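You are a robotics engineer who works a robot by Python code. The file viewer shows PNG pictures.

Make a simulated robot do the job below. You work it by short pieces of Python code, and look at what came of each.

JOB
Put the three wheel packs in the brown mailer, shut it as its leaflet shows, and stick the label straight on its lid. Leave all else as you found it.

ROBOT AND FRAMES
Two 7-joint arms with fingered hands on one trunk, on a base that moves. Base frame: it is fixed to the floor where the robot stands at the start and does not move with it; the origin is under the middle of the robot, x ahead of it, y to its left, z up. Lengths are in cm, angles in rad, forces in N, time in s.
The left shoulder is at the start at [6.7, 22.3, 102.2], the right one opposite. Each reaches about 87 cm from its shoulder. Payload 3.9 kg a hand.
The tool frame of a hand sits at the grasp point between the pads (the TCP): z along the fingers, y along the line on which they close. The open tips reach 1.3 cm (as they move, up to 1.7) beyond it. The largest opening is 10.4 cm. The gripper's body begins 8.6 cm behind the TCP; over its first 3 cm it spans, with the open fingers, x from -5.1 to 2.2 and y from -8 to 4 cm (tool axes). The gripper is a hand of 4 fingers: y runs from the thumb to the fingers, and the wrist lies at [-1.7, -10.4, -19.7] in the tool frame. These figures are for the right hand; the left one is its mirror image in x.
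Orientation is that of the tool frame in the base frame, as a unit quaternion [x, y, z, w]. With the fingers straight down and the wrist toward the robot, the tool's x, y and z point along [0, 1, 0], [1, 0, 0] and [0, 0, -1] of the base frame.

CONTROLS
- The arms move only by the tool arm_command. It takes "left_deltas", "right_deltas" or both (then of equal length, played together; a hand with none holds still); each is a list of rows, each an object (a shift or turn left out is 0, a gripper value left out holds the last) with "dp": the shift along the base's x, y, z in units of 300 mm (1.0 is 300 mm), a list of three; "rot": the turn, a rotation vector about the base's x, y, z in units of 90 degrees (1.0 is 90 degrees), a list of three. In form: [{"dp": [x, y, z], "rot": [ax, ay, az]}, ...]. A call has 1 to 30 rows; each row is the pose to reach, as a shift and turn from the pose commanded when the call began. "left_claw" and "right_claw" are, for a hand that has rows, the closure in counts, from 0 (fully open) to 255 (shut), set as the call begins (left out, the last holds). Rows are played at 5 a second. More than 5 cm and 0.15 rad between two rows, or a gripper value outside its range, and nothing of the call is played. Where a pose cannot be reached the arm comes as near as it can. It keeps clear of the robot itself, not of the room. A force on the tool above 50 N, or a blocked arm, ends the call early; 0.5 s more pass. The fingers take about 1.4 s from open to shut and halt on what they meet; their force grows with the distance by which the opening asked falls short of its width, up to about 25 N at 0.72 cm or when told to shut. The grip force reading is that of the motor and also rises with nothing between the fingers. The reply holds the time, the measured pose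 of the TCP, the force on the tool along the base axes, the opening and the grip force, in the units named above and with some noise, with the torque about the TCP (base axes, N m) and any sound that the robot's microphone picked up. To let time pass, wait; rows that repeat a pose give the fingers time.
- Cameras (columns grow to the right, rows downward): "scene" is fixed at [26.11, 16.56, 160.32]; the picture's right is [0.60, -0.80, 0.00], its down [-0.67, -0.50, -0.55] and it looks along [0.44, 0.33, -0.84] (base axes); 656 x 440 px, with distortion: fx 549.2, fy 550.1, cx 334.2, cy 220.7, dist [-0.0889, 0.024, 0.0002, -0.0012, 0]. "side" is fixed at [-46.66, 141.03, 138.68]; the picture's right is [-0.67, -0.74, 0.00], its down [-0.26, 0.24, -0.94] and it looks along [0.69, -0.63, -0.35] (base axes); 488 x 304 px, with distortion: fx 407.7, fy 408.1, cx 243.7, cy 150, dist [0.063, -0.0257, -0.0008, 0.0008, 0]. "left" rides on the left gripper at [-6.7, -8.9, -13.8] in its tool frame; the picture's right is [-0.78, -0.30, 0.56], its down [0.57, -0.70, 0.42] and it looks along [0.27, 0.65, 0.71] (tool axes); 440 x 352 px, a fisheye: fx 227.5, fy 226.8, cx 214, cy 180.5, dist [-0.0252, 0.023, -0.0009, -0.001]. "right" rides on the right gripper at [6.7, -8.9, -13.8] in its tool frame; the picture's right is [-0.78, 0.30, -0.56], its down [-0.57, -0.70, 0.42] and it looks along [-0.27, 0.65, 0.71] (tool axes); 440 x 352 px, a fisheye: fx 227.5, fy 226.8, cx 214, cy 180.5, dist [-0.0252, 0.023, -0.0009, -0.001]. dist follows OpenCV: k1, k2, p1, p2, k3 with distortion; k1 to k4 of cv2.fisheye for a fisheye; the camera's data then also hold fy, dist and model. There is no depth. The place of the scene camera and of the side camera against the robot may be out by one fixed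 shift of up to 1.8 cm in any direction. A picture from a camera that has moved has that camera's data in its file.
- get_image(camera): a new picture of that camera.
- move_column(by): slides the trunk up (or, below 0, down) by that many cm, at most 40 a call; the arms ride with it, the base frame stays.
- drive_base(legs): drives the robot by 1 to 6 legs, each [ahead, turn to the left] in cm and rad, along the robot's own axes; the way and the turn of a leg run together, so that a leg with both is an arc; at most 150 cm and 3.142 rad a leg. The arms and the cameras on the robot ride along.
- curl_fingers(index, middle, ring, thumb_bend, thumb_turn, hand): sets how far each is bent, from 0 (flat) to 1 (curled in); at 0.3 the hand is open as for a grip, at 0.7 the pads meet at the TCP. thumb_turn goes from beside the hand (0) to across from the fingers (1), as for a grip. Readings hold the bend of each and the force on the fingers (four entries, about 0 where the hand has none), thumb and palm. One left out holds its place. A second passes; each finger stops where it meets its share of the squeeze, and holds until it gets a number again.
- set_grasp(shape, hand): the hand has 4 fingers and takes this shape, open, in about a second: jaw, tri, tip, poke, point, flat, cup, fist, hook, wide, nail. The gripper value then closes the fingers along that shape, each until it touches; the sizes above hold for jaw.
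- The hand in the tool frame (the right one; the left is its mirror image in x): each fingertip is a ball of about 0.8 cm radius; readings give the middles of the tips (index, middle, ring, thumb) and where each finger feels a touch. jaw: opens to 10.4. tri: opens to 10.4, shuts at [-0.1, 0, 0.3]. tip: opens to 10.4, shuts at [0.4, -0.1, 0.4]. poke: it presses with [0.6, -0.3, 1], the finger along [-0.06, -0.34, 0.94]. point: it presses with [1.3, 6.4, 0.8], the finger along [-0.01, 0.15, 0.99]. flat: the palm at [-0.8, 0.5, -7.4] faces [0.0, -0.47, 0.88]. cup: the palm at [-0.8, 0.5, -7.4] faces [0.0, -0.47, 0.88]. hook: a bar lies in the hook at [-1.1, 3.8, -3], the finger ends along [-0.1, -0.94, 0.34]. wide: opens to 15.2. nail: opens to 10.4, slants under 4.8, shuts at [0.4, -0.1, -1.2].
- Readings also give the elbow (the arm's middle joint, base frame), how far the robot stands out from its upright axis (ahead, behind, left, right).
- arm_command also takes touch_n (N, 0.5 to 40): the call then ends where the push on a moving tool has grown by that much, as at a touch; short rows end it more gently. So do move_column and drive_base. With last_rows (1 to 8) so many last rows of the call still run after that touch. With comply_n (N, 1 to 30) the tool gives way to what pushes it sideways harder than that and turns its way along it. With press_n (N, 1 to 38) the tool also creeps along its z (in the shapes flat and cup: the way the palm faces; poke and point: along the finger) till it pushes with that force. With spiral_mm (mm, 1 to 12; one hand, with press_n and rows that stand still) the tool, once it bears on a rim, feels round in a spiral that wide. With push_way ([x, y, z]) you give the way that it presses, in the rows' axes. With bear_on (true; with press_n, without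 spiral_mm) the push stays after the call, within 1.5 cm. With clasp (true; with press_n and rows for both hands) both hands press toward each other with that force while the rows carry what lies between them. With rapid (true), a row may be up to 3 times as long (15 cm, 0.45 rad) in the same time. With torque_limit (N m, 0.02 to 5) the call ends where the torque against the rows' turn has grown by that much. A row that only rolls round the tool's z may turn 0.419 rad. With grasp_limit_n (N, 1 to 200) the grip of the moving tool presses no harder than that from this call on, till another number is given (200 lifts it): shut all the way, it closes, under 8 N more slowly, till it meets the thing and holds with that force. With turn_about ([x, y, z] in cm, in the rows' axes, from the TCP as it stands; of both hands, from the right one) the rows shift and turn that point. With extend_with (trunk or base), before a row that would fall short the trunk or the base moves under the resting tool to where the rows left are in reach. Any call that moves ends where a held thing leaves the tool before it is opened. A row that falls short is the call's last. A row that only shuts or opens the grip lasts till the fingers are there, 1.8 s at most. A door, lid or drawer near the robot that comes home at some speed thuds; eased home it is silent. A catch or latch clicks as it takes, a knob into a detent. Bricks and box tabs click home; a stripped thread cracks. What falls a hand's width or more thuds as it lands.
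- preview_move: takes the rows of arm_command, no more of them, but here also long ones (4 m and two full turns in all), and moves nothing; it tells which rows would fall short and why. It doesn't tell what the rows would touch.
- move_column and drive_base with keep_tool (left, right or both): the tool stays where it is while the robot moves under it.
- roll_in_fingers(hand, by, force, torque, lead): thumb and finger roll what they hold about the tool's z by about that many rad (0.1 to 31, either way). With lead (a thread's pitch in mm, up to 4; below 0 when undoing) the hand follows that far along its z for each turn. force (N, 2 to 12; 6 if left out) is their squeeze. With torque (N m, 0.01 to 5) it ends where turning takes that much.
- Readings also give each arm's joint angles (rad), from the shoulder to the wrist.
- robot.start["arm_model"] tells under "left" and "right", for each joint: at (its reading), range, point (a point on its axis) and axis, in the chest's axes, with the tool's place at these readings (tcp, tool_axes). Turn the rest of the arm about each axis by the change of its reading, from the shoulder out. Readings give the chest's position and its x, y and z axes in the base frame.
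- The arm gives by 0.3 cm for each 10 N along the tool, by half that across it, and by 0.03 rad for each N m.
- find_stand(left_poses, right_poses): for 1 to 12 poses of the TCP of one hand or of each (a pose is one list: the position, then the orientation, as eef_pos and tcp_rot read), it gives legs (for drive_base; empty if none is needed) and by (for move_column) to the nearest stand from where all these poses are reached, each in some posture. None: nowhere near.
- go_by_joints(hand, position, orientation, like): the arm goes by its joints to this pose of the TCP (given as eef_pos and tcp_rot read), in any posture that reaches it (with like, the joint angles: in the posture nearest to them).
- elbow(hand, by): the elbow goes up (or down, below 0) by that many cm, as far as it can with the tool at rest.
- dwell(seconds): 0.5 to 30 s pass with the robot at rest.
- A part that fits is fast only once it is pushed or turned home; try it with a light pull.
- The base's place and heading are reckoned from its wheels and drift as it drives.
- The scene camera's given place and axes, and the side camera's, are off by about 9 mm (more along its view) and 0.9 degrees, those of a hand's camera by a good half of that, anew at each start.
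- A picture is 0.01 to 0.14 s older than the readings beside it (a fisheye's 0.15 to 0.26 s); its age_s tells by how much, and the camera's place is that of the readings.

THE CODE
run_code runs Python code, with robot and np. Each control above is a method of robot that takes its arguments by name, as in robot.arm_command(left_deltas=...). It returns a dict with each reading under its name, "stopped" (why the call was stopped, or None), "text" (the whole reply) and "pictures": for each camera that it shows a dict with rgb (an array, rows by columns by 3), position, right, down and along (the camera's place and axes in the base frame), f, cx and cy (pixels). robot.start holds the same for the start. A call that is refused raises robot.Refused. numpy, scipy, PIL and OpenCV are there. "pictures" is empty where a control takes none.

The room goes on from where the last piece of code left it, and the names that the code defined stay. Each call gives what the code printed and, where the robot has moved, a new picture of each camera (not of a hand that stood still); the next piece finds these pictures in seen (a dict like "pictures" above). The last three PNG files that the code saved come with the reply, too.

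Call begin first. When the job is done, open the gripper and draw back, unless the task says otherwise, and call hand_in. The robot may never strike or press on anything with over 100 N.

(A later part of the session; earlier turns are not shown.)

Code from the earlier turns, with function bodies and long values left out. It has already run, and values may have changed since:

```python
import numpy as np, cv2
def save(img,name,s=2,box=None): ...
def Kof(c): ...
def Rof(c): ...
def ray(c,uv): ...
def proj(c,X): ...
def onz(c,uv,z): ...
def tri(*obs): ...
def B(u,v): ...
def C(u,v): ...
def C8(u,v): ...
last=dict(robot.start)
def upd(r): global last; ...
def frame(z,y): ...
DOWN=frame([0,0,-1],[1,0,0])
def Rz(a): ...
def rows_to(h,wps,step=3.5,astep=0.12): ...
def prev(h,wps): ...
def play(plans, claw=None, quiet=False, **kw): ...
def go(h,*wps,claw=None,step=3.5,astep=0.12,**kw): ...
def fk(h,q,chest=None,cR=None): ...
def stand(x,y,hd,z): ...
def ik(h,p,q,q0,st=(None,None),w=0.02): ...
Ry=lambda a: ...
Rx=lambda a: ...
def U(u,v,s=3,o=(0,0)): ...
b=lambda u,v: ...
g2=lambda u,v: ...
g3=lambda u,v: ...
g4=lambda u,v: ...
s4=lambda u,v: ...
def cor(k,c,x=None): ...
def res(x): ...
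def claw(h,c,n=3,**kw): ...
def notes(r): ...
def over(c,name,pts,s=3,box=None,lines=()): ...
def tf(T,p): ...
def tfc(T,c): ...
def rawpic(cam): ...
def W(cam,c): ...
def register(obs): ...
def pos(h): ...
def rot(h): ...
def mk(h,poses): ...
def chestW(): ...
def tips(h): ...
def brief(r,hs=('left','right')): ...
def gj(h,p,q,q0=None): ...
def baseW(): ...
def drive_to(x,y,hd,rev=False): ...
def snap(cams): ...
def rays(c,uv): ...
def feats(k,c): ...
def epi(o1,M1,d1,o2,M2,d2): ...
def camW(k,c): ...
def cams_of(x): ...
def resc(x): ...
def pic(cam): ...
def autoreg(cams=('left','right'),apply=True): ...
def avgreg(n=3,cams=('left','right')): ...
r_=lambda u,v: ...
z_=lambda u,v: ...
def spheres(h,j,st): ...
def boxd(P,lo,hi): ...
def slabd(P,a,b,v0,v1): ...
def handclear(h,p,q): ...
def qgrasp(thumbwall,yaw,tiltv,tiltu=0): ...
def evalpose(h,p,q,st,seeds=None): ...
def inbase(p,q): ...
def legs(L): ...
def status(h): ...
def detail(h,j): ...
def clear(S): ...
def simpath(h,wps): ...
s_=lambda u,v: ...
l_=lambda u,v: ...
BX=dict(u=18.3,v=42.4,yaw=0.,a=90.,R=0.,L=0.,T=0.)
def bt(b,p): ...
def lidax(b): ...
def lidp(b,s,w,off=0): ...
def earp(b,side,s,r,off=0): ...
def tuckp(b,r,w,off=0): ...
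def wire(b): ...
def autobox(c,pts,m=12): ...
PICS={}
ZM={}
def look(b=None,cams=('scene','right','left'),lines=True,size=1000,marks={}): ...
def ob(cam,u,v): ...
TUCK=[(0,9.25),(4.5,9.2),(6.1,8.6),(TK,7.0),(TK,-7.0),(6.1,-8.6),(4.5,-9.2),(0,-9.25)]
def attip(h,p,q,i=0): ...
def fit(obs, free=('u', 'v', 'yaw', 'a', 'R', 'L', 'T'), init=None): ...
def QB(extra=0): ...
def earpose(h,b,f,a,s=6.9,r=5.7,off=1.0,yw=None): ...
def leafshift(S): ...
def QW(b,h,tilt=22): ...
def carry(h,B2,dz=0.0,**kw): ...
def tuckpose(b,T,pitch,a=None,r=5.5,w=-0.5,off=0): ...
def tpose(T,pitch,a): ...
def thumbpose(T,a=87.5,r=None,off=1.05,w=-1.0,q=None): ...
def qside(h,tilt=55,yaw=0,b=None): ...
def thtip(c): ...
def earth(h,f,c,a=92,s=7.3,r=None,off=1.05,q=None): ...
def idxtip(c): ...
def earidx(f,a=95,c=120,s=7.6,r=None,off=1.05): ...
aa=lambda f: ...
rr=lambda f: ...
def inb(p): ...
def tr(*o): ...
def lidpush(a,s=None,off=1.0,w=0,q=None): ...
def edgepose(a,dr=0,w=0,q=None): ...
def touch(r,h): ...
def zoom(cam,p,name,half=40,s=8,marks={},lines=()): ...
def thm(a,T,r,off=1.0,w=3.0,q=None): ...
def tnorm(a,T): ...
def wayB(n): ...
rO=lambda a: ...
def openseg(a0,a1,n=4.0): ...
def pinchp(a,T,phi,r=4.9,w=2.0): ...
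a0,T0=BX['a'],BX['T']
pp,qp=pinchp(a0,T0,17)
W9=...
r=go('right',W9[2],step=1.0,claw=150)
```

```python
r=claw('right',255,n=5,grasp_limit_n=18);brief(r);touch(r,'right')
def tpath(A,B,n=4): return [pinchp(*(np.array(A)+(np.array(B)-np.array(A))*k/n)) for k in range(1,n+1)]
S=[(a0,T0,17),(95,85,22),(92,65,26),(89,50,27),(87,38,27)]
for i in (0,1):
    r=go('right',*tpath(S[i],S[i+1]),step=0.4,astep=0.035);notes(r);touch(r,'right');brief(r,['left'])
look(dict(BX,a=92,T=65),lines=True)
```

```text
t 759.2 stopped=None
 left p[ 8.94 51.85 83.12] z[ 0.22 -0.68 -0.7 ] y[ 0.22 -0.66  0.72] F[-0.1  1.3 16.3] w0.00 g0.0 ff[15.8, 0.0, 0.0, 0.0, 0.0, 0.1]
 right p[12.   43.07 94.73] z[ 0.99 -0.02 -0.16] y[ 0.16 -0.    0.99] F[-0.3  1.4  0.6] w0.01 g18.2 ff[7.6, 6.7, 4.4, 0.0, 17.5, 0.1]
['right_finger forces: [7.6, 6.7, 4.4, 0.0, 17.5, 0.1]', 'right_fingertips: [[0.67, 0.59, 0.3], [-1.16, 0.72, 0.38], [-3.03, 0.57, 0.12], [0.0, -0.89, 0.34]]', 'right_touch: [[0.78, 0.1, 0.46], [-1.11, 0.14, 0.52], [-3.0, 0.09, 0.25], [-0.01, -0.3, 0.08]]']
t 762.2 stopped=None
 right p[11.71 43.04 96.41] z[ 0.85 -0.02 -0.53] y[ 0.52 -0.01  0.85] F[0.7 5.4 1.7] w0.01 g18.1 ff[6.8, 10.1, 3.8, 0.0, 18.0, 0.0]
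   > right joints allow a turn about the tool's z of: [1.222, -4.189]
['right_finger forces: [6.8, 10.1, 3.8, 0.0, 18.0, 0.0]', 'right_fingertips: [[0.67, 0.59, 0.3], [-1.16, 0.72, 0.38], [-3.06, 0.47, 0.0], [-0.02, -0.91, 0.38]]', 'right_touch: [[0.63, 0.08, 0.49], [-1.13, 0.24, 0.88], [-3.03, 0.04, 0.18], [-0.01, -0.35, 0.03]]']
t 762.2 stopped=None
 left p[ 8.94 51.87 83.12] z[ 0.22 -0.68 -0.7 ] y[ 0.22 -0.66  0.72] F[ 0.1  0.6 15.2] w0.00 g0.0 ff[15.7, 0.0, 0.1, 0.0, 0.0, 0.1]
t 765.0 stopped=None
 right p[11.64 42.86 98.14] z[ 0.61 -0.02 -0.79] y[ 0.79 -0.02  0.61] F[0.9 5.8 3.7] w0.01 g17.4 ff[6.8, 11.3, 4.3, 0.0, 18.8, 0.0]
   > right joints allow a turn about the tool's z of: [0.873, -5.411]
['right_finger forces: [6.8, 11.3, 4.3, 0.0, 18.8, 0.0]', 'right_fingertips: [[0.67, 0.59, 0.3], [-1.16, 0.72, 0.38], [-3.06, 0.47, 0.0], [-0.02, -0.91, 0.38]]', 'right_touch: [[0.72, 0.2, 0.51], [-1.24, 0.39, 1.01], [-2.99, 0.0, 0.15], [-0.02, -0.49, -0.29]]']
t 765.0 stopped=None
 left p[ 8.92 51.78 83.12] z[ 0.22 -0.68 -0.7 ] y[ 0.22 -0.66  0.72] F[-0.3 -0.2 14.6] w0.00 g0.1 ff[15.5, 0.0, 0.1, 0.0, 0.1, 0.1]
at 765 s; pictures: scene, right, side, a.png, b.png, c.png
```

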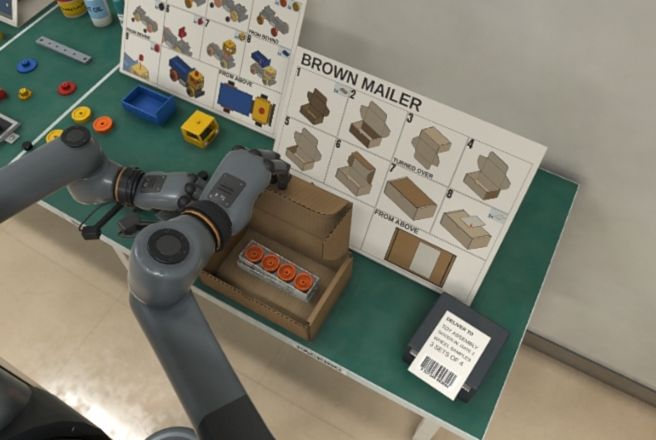

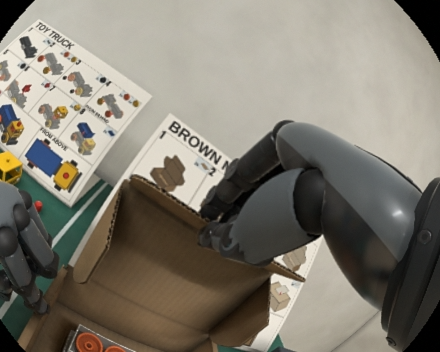

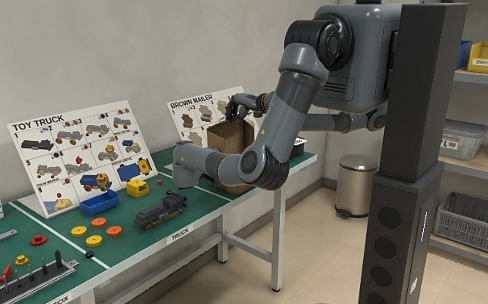

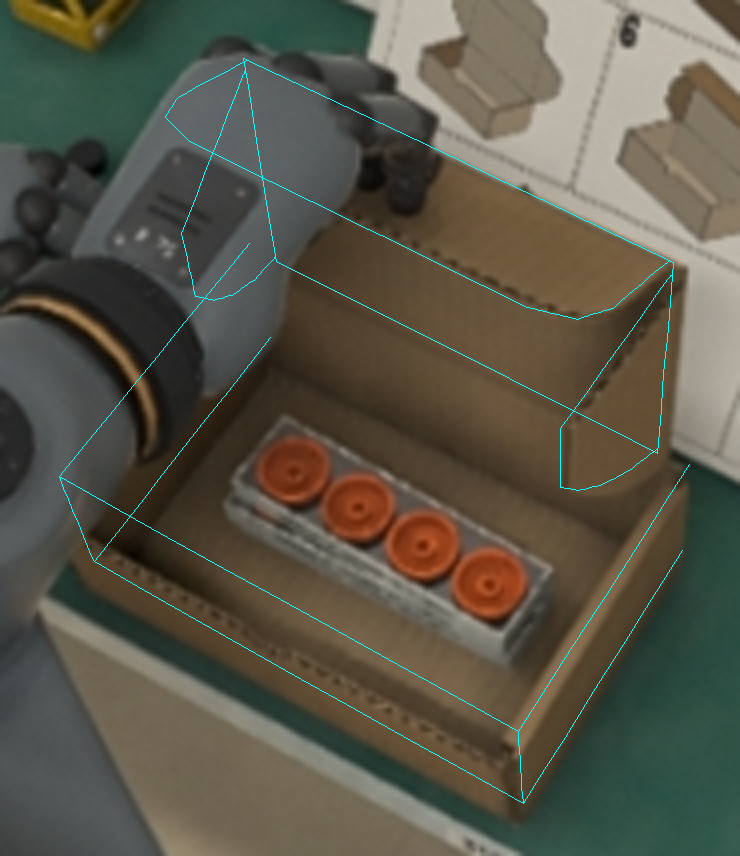

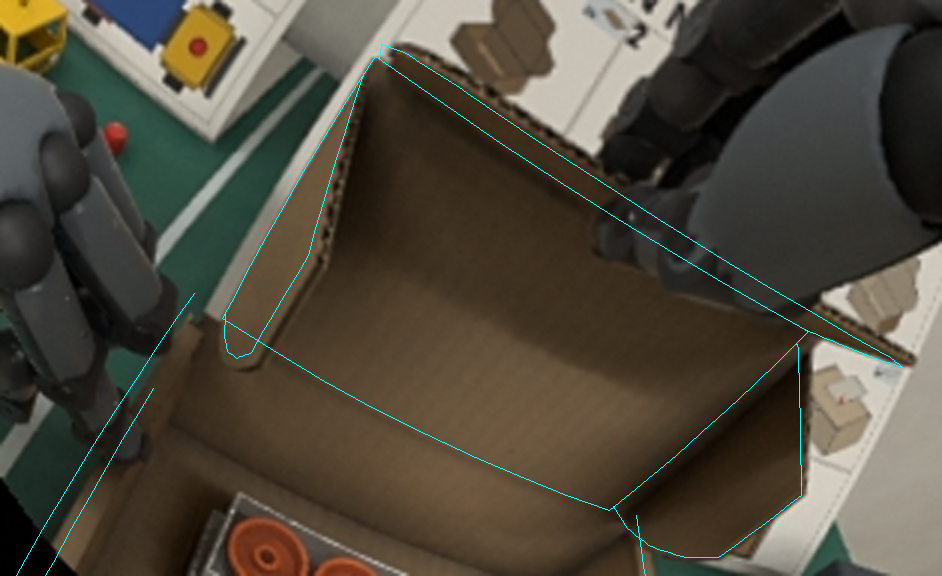

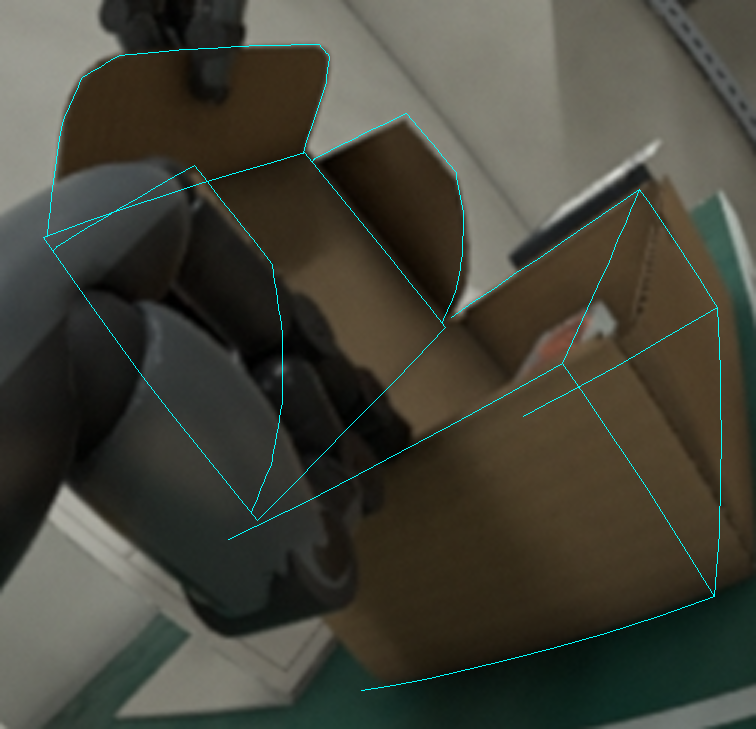

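```python
def tpath(A,B,n=4): return [pinchp(*(np.array(A)+(np.array(B)-np.array(A))*k/n),w=2.3) for k in range(1,n+1)]
S=[(92,65,26),(90,50,27),(88,34,27)]
for i in (0,1):
    r=go('right',*tpath(S[i],S[i+1]),step=0.4,astep=0.035);notes(r);touch(r,'right');brief(r,['left'])
look(dict(BX,a=88,T=34),lines=True)
```

```text
t 767.0 stopped=None
 right p[12.15 42.83 99.1 ] z[ 0.4  -0.02 -0.92] y[ 0.92 -0.02  0.4 ] F[ 0.7 -0.5  6.5] w0.01 g18.2 ff[8.3, 13.3, 4.4, 0.0, 19.9, 0.1]
   > right joints allow a turn about the tool's z of: [0.698, -5.236]
['right_finger forces: [8.3, 13.3, 4.4, 0.0, 19.9, 0.1]', 'right_fingertips: [[0.76, 0.68, 0.38], [-1.08, 0.79, 0.42], [-3.02, 0.63, 0.02], [0.04, -0.83, 0.34]]', 'right_touch: [[0.66, 0.19, 0.5], [-1.09, 0.41, 1.06], [-3.0, 0.11, 0.31], [0.06, -0.69, -0.62]]']
t 767.0 stopped=None
 left p[ 8.9  51.75 83.14] z[ 0.23 -0.68 -0.7 ] y[ 0.22 -0.66  0.72] F[ 1.6 -1.3 14.4] w0.00 g0.1 ff[15.4, 0.1, 0.1, 0.0, 0.1, 0.0]
t 769.0 stopped=None
 right p[12.51 42.92 99.83] z[ 0.16 -0.01 -0.99] y[ 0.99 -0.02  0.16] F[ 0.2 -5.2 10.2] w0.02 g17.8 ff[8.6, 12.8, 5.5, 0.0, 20.5, 0.0]
   > right joints allow a turn about the tool's z of: [0.698, -4.538]
['right_finger forces: [8.6, 12.8, 5.5, 0.0, 20.5, 0.0]', 'right_fingertips: [[0.74, 0.62, 0.28], [-1.08, 0.79, 0.42], [-3.02, 0.58, 0.01], [0.06, -0.79, 0.33]]', 'right_touch: [[0.65, 0.17, 0.48], [-1.25, 0.35, 1.15], [-3.03, 0.07, 0.39], [0.0, -0.65, -0.75]]']
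t 769.0 stopped=None
 left p[ 8.89 51.75 83.15] z[ 0.23 -0.68 -0.7 ] y[ 0.22 -0.66  0.71] F[ 1.   0.3 15.4] w0.00 g0.1 ff[15.0, 0.1, 0.0, 0.0, 0.1, 0.1]
at 769 s; pictures: scene, right, side, a.png, b.png, c.png
```

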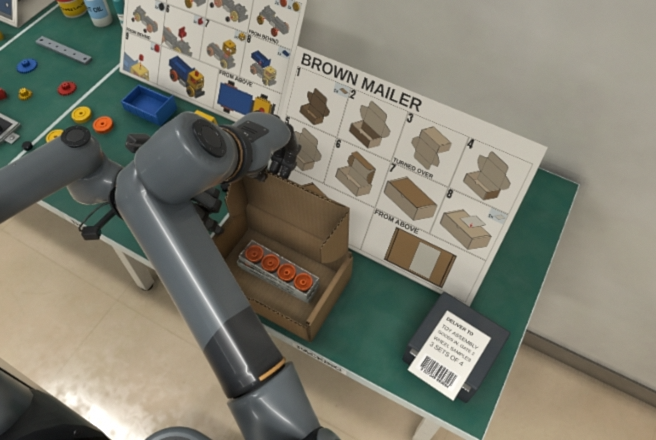

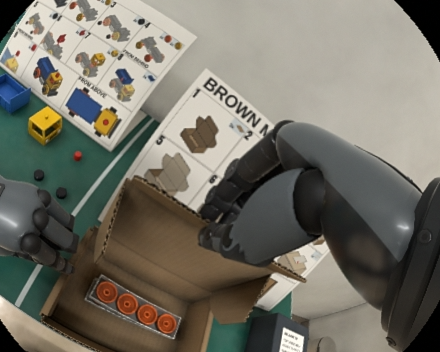

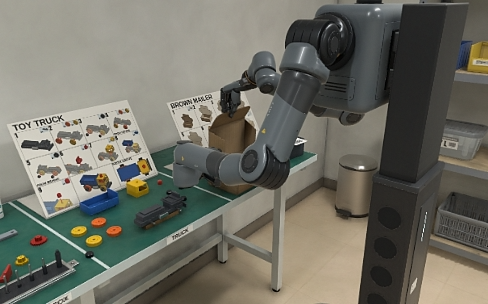

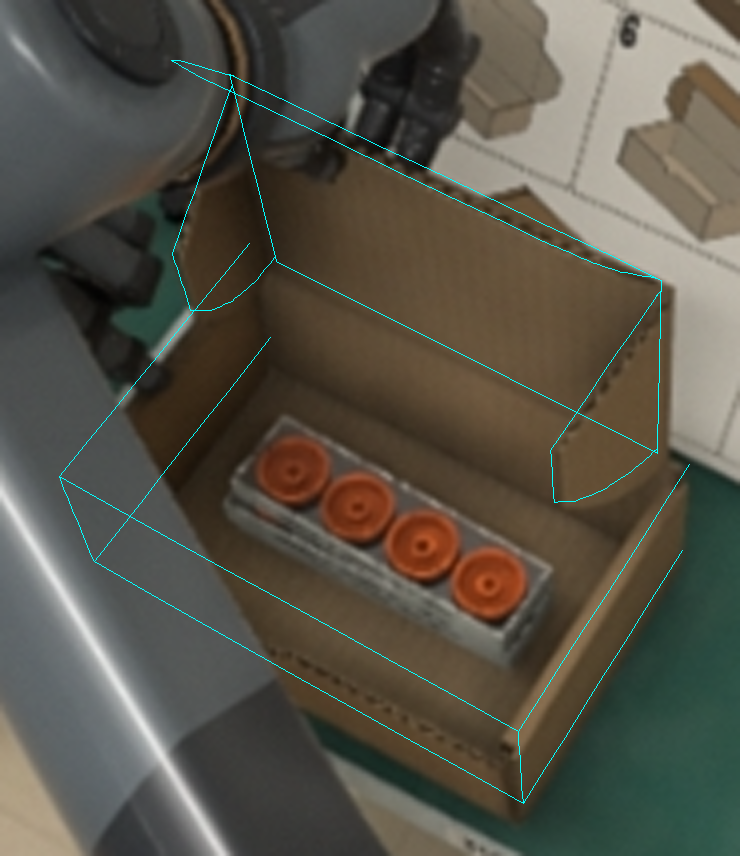

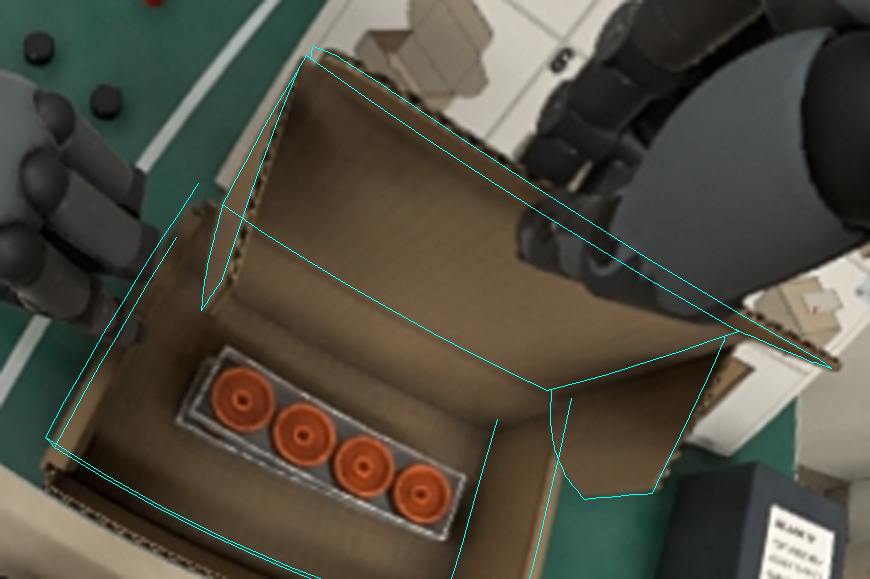

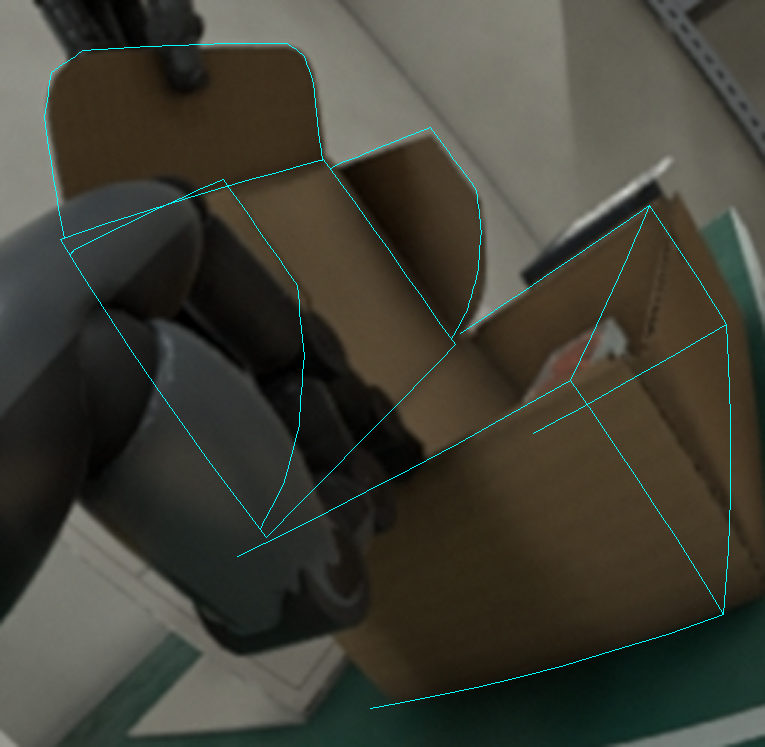

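```python
def tpath(A,B,n=4): return [pinchp(*(np.array(A)+(np.array(B)-np.array(A))*k/n),w=2.15) for k in range(1,n+1)]
r=go('right',*tpath((88,34,27),(90,48,18)),*tpath((90,48,18),(92,62,8)),step=0.5,astep=0.06);touch(r,'right')
r=claw('right',130,n=4);brief(r,['right'])
p,q=pos('right'),rot('right')
r=go('right',(p-q.apply([0,0,5.5]),q),step=1.2);upd(robot.dwell(seconds=1));brief(last)
look(dict(BX,a=93,T=70),lines=True)
```

```text
t 772.8 stopped=None
 right p[11.76 43.11 97.45] z[ 0.78 -0.01 -0.63] y[ 0.63 -0.02  0.78] F[-0.9 -2.5  2.1] w0.01 g18.2 ff[6.1, 8.1, 4.0, 0.0, 16.1, 0.1]
  !! right off by 0.62 cm 0.023 rad
['right_finger forces: [6.1, 8.1, 4.0, 0.0, 16.1, 0.1]', 'right_fingertips: [[0.74, 0.62, 0.28], [-1.09, 0.73, 0.44], [-3.01, 0.56, 0.0], [-0.01, -0.69, 0.29]]', 'right_touch: [[0.71, 0.07, 0.49], [-1.24, 0.17, 0.66], [-2.97, 0.05, 0.04], [-0.05, -0.32, -0.09]]']
t 775.1 stopped=None
 right p[11.88 43.32 97.39] z[ 0.77 -0.01 -0.63] y[ 0.63 -0.02  0.77] F[-0.1 -1.2  0.7] w4.94 g0.0 ff[0.0, 0.0, 0.0, 0.1, 0.0, 0.0]
t 776.5 stopped=None
 right p[  7.54  43.25 100.84] z[ 0.77 -0.01 -0.63] y[ 0.63 -0.02  0.77] F[-0.5  0.3  0.2] w4.94 g0.1 ff[0.0, 0.1, 0.0, 0.1, 0.0, 0.1]
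t 777.5 stopped=None
 left p[ 8.91 51.79 83.13] z[ 0.22 -0.68 -0.7 ] y[ 0.22 -0.66  0.72] F[-0.5 -0.7 15.8] w0.00 g0.2 ff[15.5, 0.0, 0.1, 0.0, 0.1, 0.1]
 right p[  7.59  43.27 100.84] z[ 0.77 -0.01 -0.63] y[ 0.63 -0.02  0.77] F[ 0.1 -0.5  0.1] w4.94 g0.0 ff[0.0, 0.0, 0.0, 0.0, 0.0, 0.1]
at 778 s; pictures: scene, right, side, a.png, b.png, c.png
```

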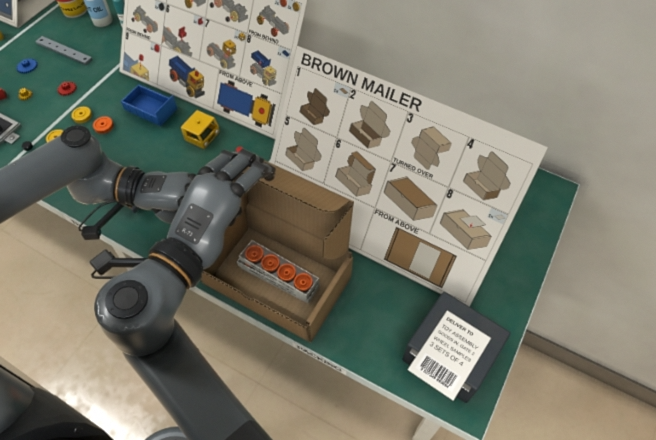

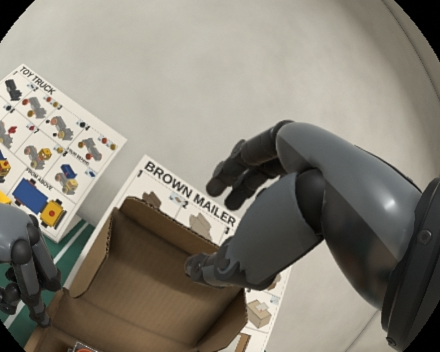

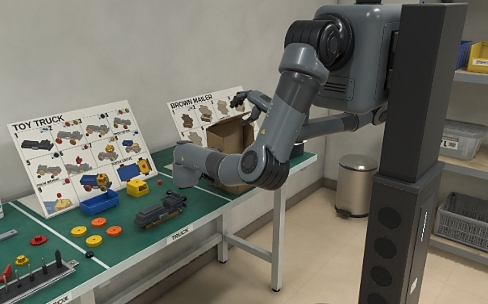

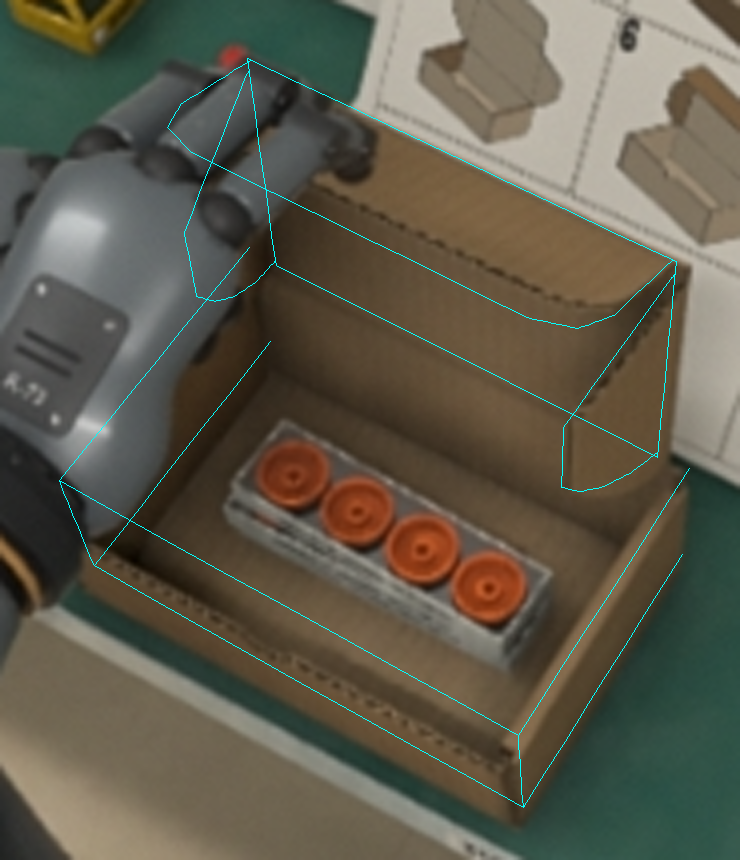

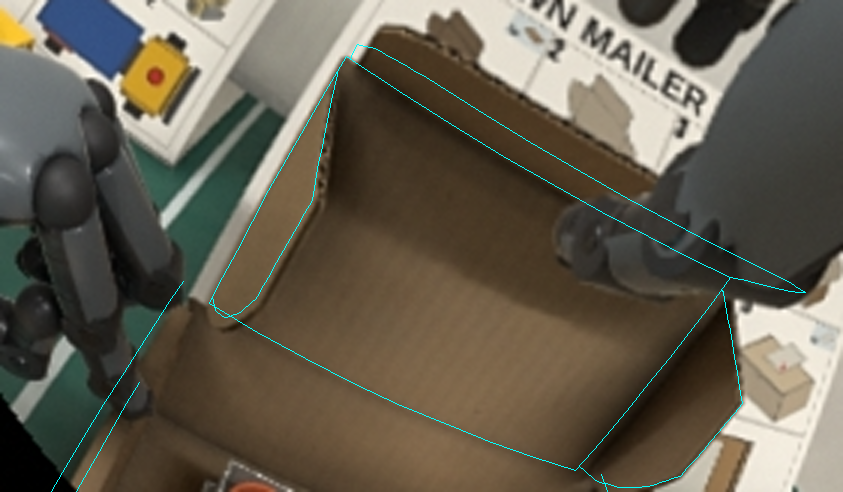

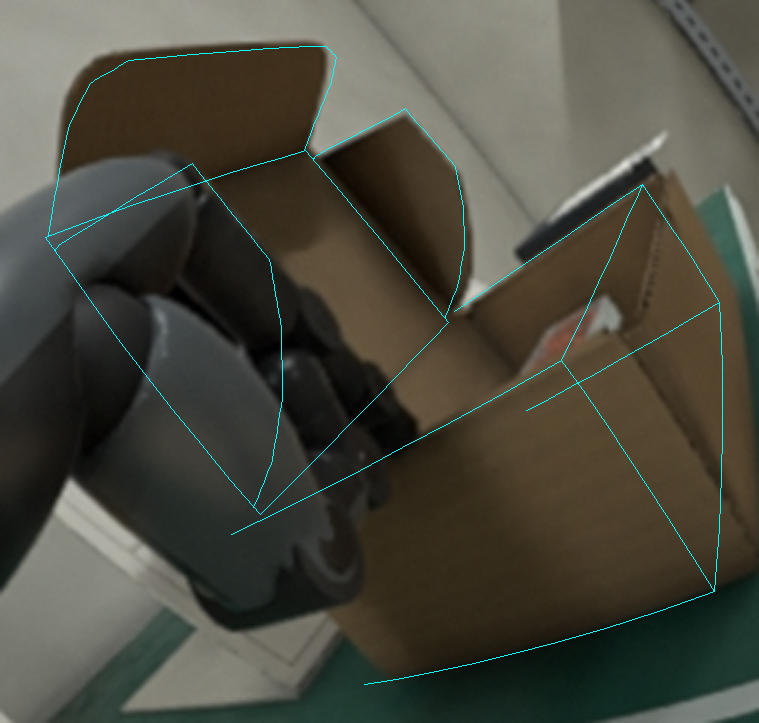

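```python
BX.update(a=93.5,T=63)
q30=Rz(BX['yaw'])*Ry(-30)*DOWN
def th2(a,T,r,off=1.1): return thm(a,T,r,off,w=3.3,q=q30)
CP=np.array([(93.5,63,5.4),(85,73,5.2),(75,82,4.9),(60,90,4.6),(47,96,4.3),(37,98,4.15)])
def cpath(C,n=3): return [th2(*(C[i]+(C[i+1]-C[i])*k/n)) for i in range(len(C)-1) for k in range(1,n+1)]
p0,_=th2(93.5,63,5.4,off=2.5)
r=go('right',((8,44,105),q30),(p0+[0,0,1.5],q30),(p0,q30),claw=120,grasp_limit_n=12);print(last['right_fingertips'])
r=go('right',th2(*CP[0]),*cpath(CP[:4]),step=0.5);notes(r);touch(r,'right');brief(r,['left'])
r=go('right',*cpath(CP[3:]),step=0.45);notes(r);touch(r,'right');brief(r,['left'])
look(dict(BX,a=37,T=98),lines=True)
```

```text
t 779.5 stopped=None
 right p[ 16.01  44.06 102.66] z[ 0.5  -0.02 -0.87] y[ 0.86 -0.02  0.5 ] F[-0.6  0.3  0.4] w5.40 g0.0 ff[0.0, 0.1, 0.0, 0.0, 0.0, 0.0]
[[1.0, 3.51, 0.39], [-1.07, 3.52, 0.38], [-3.31, 3.48, 0.02], [0.01, -3.64, 0.26]]
t 786.7 stopped=None
 right p[ 7.74 44.12 94.21] z[ 0.5  -0.01 -0.86] y[ 0.86 -0.02  0.5 ] F[-0.1  0.7  2.4] w5.48 g0.1 ff[0.0, 0.1, 0.1, 0.0, 1.8, 0.0]
   > right joints allow a turn about the tool's z of: [0.873, -5.411]
['right_finger forces: [0.0, 0.1, 0.1, 0.0, 1.8, 0.0]', 'right_fingertips: [[1.0, 3.51, 0.39], [-1.07, 3.52, 0.38], [-3.31, 3.48, 0.02], [0.14, -3.52, 0.36]]', 'right_touch: [-, -, -, [0.46, -4.07, 1.3]]']
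t 786.7 stopped=None
 left p[ 8.9  51.79 83.13] z[ 0.22 -0.68 -0.7 ] y[ 0.22 -0.66  0.71] F[-0.1 -0.4 15.9] w0.00 g0.0 ff[15.5, 0.0, 0.0, 0.0, 0.1, 0.0]
t 790.1 stopped=None
 right p[ 5.48 44.51 89.42] z[ 0.5  -0.01 -0.87] y[ 0.87 -0.02  0.5 ] F[-2.1 -0.4  2.7] w5.46 g0.0 ff[0.0, 0.1, 0.0, 0.0, 3.0, 0.0]
   > right joints allow a turn about the tool's z of: [0.873, -4.363]
['right_finger forces: [0.0, 0.1, 0.0, 0.0, 3.0, 0.0]', 'right_fingertips: [[1.0, 3.51, 0.39], [-1.07, 3.52, 0.38], [-3.31, 3.48, 0.02], [0.0, -3.64, 0.32]]', 'right_touch: [-, -, -, [0.03, -3.26, 0.9]]']
t 790.1 stopped=None
 left p[ 8.9  51.8  83.13] z[ 0.22 -0.68 -0.7 ] y[ 0.22 -0.66  0.71] F[-0.7 -0.1 14.7] w0.00 g0.1 ff[15.2, 0.1, 0.0, 0.1, 0.0, 0.2]
at 790 s; pictures: scene, right, side, a.png, b.png, c.png
```

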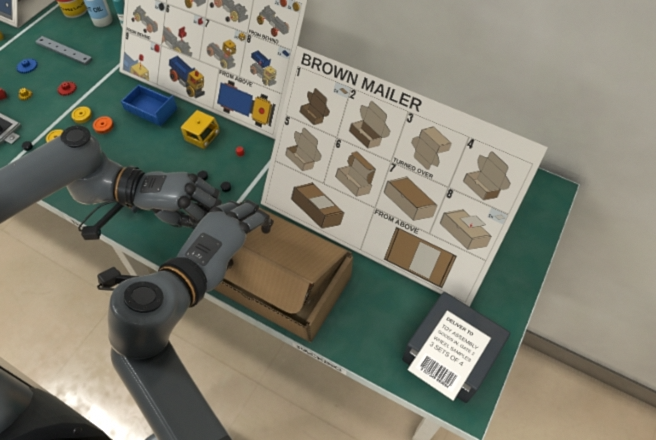

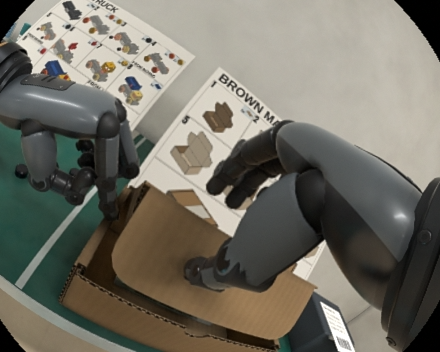

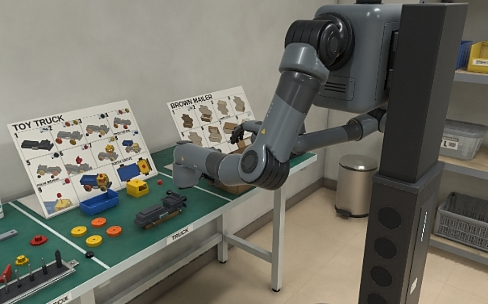

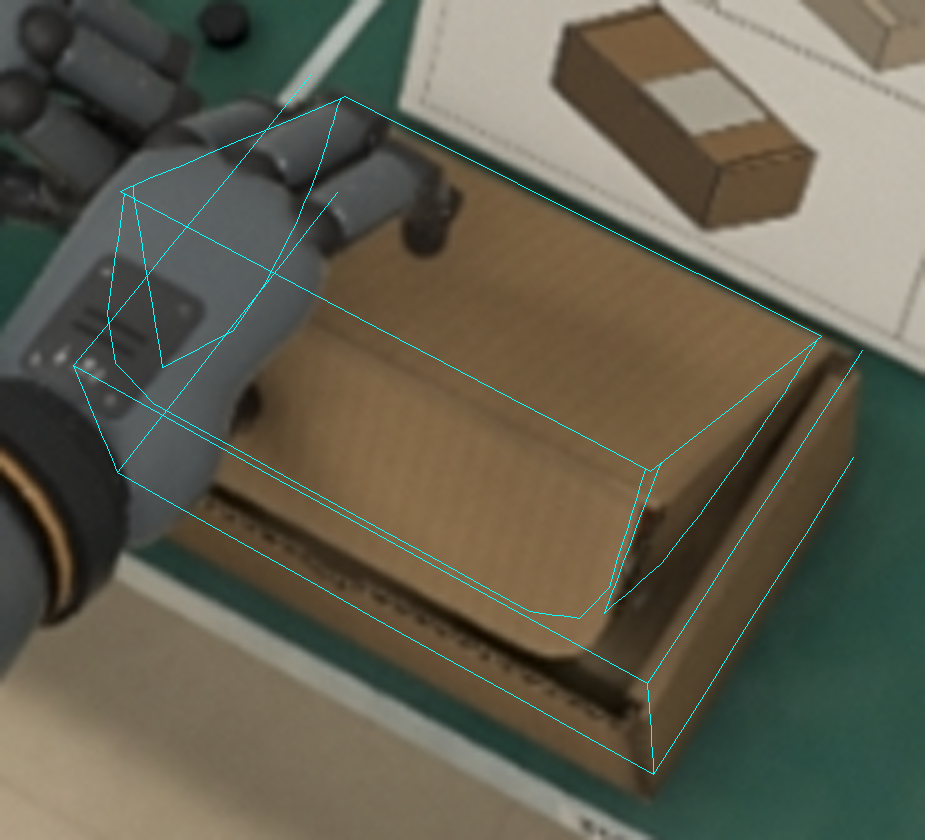

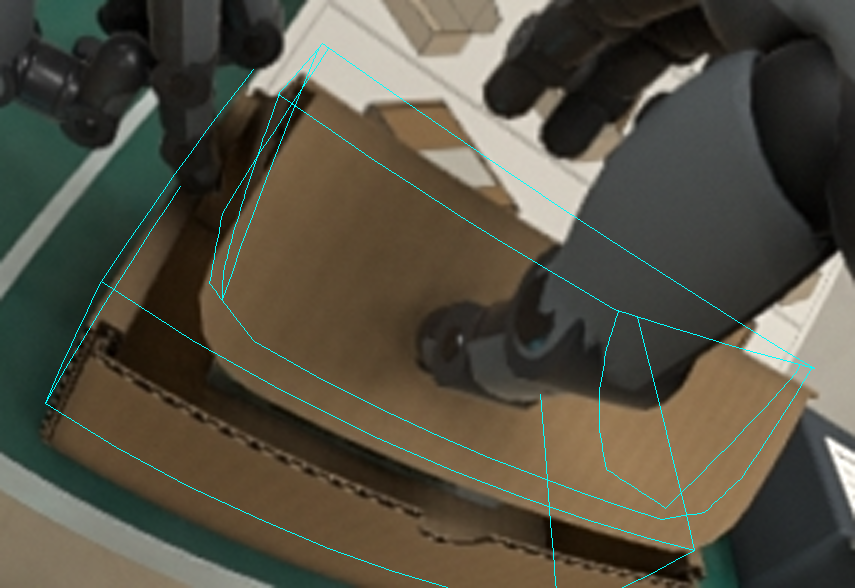

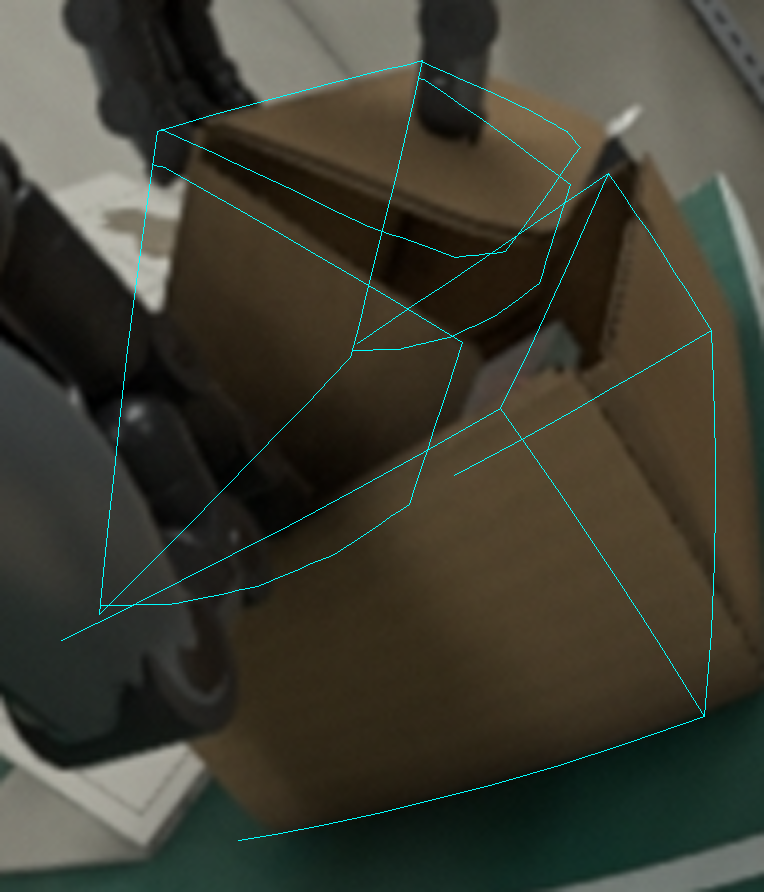

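```python
fit({'right':{'TL':(303,72),'TR':(812,392)},'left':{'TL':(205,125),'L1':(478,350)},'scene':{'TR':(655,505)}},free=('u','v','a'),init=dict(a=35,T=89))
for cam,pts in dict(right=[(205,335),(240,378),(680,550),(735,520)],scene=[(555,658),(600,635)],left=[(535,238),(575,222)]).items():
    c=PICS[cam]
    for uv in pts:
        best=None
        for T in np.arange(78,104,0.5):
            b=dict(BX,T=T);P=np.concatenate([np.linspace(tuckp(b,*TUCK[i]),tuckp(b,*TUCK[i+1]),30) for i in range(1,6)])
            d=np.linalg.norm(proj(c,P)-U(*uv,*ZM[cam]),axis=1).min()
            if best is None or d<best[0]: best=(round(d,2),T)
        print(cam,uv,best)
for n,o in dict(frontTopL=[('right',95,345),('left',603,372)],frontTopR=[('right',705,585),('scene',632,720),('left',645,160)]).items():
    r=tr(*o);print(n,r[0].round(2),r[1])
for T in (87,90,93,96): print(T,tuckp(dict(BX,T=T),6.8,0,0.15).round(2),tuckp(dict(BX,T=T,a=np.degrees(np.arctan2(6.8*np.sin(np.radians(T)),13+6.8*np.cos(np.radians(T))))),6.8,0,0.15).round(2))
print(tips('right')[3])
```

```text
{'u': 15.43, 'v': 40.61, 'yaw': -1.4, 'a': 34.37, 'R': 96.2, 'L': 102.58, 'T': 89.0} px {'rTL': 0.9, 'rTR': 0.8, 'lTL': 2.2, 'lL1': 4.3, 'sTR': 2.0}
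right (205, 335) (np.float64(0.32), np.float64(92.0))
right (240, 378) (np.float64(0.12), np.float64(92.0))
right (680, 550) (np.float64(0.08), np.float64(90.5))
right (735, 520) (np.float64(0.26), np.float64(89.5))
scene (555, 658) (np.float64(0.09), np.float64(88.0))
scene (600, 635) (np.float64(2.56), np.float64(97.5))
left (535, 238) (np.float64(0.17), np.float64(92.5))
left (575, 222) (np.float64(2.27), np.float64(98.5))
frontTopL [ 1.22 51.3  82.1 ] [0.08, 0.08]
frontTopR [ 0.86 29.97 82.36] [0.17, 0.22, 0.22]
87 [ 0.46 40.98 84.43] [ 0.32 40.98 82.47]
90 [ 0.74 40.97 84.21] [ 0.63 40.97 82.47]
93 [ 1.04 40.96 84.01] [ 0.95 40.96 82.46]
96 [ 1.34 40.95 83.83] [ 1.27 40.96 82.46]
[ 2.48 44.59 87.33]
at 790 s; pictures: none, as the robot has not moved
```

```python
BX['T']=91
d3=pos('right')-thm(34.4,91,3.24,0.52,w=3.6,q=q30)[0];print(d3)
def th3(a,T,r): return thm(a,T,r,0.52,w=3.6,q=q30)[0]+d3,q30
r=go('right',th3(34.4,96,3.17),th3(34,101,3.1),th3(31.5,101,3.07),step=0.2);notes(r);touch(r,'right');brief(r,['left'])
look(dict(BX,a=31.5,T=101),lines=True)
```

```text
[-0.04  0.06 -0.01]
t 792.0 stopped=None
 right p[ 5.85 44.32 88.55] z[ 0.5  -0.01 -0.87] y[ 0.87 -0.02  0.5 ] F[-4.3  0.9  1.8] w5.46 g0.1 ff[0.1, 0.0, 0.1, 0.1, 4.1, 0.0]
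   > right joints allow a turn about the tool's z of: [0.873, -2.443]
['right_finger forces: [0.1, 0.0, 0.1, 0.1, 4.1, 0.0]', 'right_fingertips: [[1.0, 3.51, 0.39], [-1.07, 3.52, 0.38], [-3.31, 3.48, 0.02], [-0.01, -3.76, 0.28]]', 'right_touch: [-, -, -, [-0.02, -3.22, 0.77]]']
t 792.0 stopped=None
 left p[ 8.9  51.8  83.13] z[ 0.22 -0.68 -0.7 ] y[ 0.22 -0.66  0.71] F[ 0.8  0.3 15.4] w0.00 g0.0 ff[15.3, 0.0, 0.0, 0.0, 0.0, 0.0]
at 792 s; pictures: scene, right, side, a.png, b.png, c.png
```

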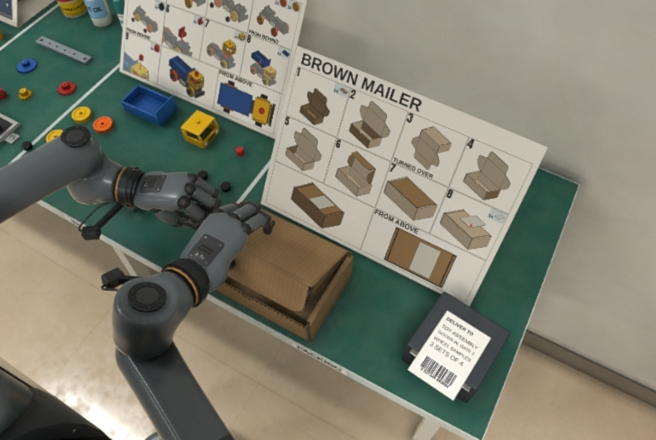

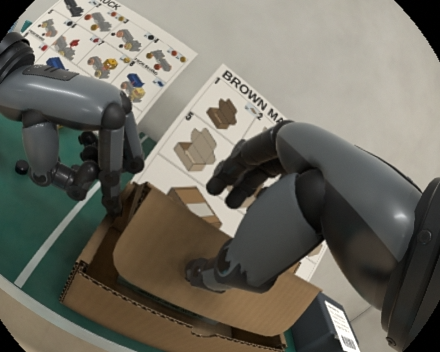

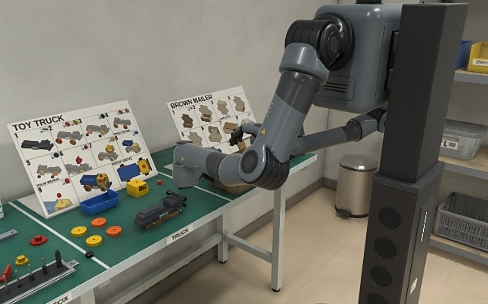

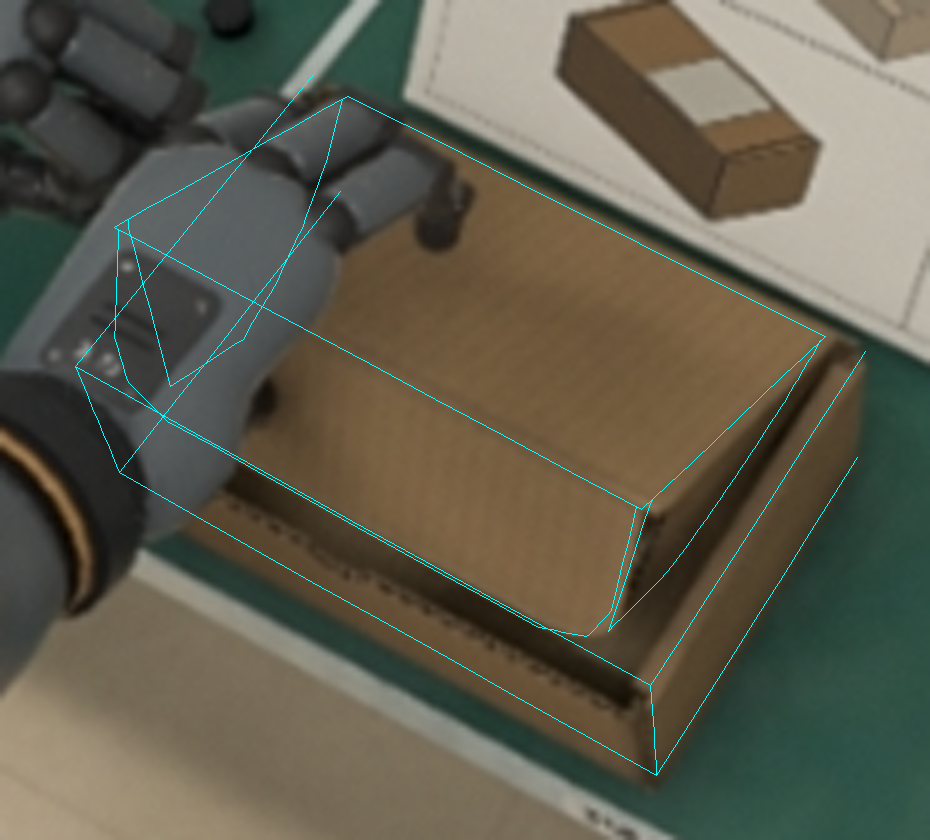

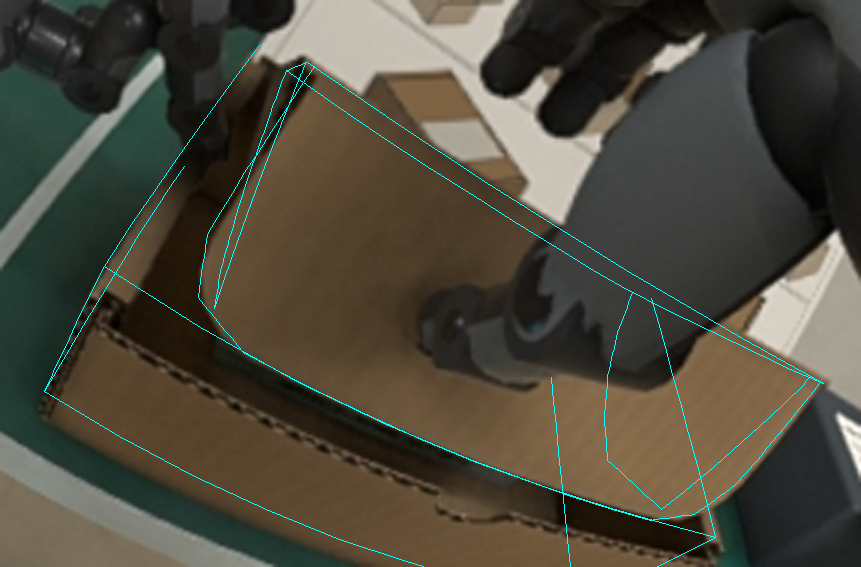

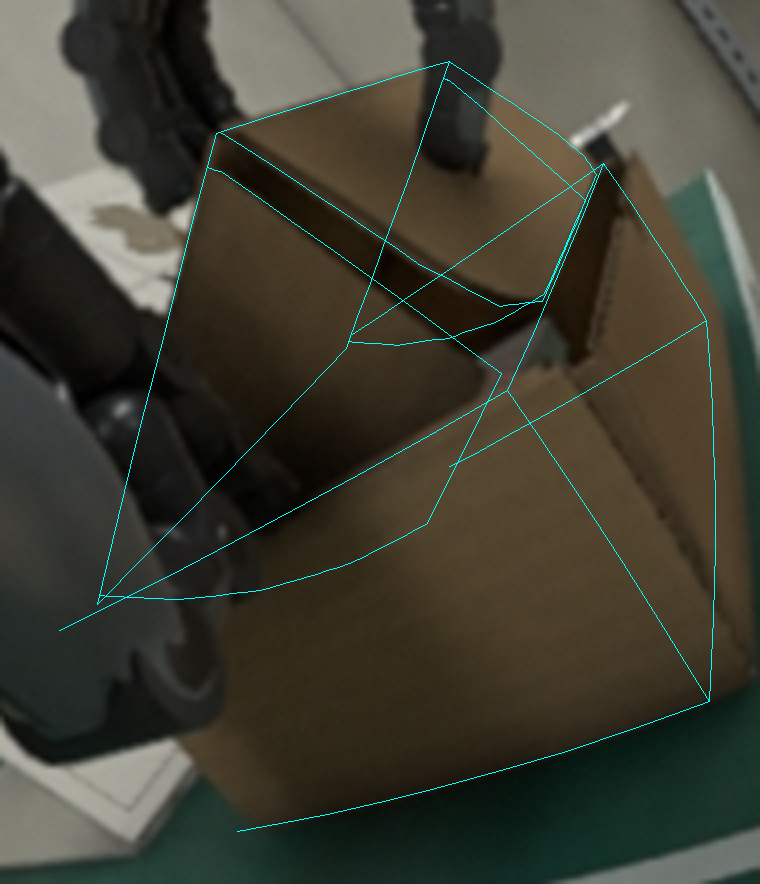

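```python
r=go('right',th3(28,101,3.02),th3(24,101,2.96),th3(20,101,2.9),step=0.25,touch_n=5);notes(r);touch(r,'right');brief(r,['left']);print(tips('right').round(2),lidp(dict(BX,a=20),7.5,3,0.15))
look(dict(BX,a=20,T=101),lines=False)
```

```text
t 794.9 stopped=None
 right p[ 5.06 44.47 86.02] z[ 0.5  -0.01 -0.87] y[ 0.87 -0.02  0.5 ] F[-3.1 -1.8  1.6] w5.47 g0.1 ff[0.1, 0.0, 0.0, 0.0, 2.9, 0.0]
   > right joints allow a turn about the tool's z of: [0.873, -2.618]
['right_finger forces: [0.1, 0.0, 0.0, 0.0, 2.9, 0.0]', 'right_fingertips: [[1.0, 3.51, 0.39], [-1.07, 3.52, 0.38], [-3.31, 3.48, 0.02], [-0.01, -3.76, 0.28]]', 'right_touch: [-, -, -, [0.01, -3.05, 0.69]]']
t 794.9 stopped=None
 left p[ 8.9  51.79 83.13] z[ 0.22 -0.68 -0.7 ] y[ 0.22 -0.66  0.71] F[ 1.8 -0.5 15.8] w0.00 g0.0 ff[15.4, 0.1, 0.1, 0.1, 0.0, 0.0]
[[ 8.32 45.4  87.44]
 [ 8.27 43.33 87.46]
 [ 8.01 41.1  87.75]
 [ 1.95 44.53 83.9 ]] [ 8.51 43.78 85.11]
at 795 s; pictures: scene, right, side, a.png, b.png, c.png
```

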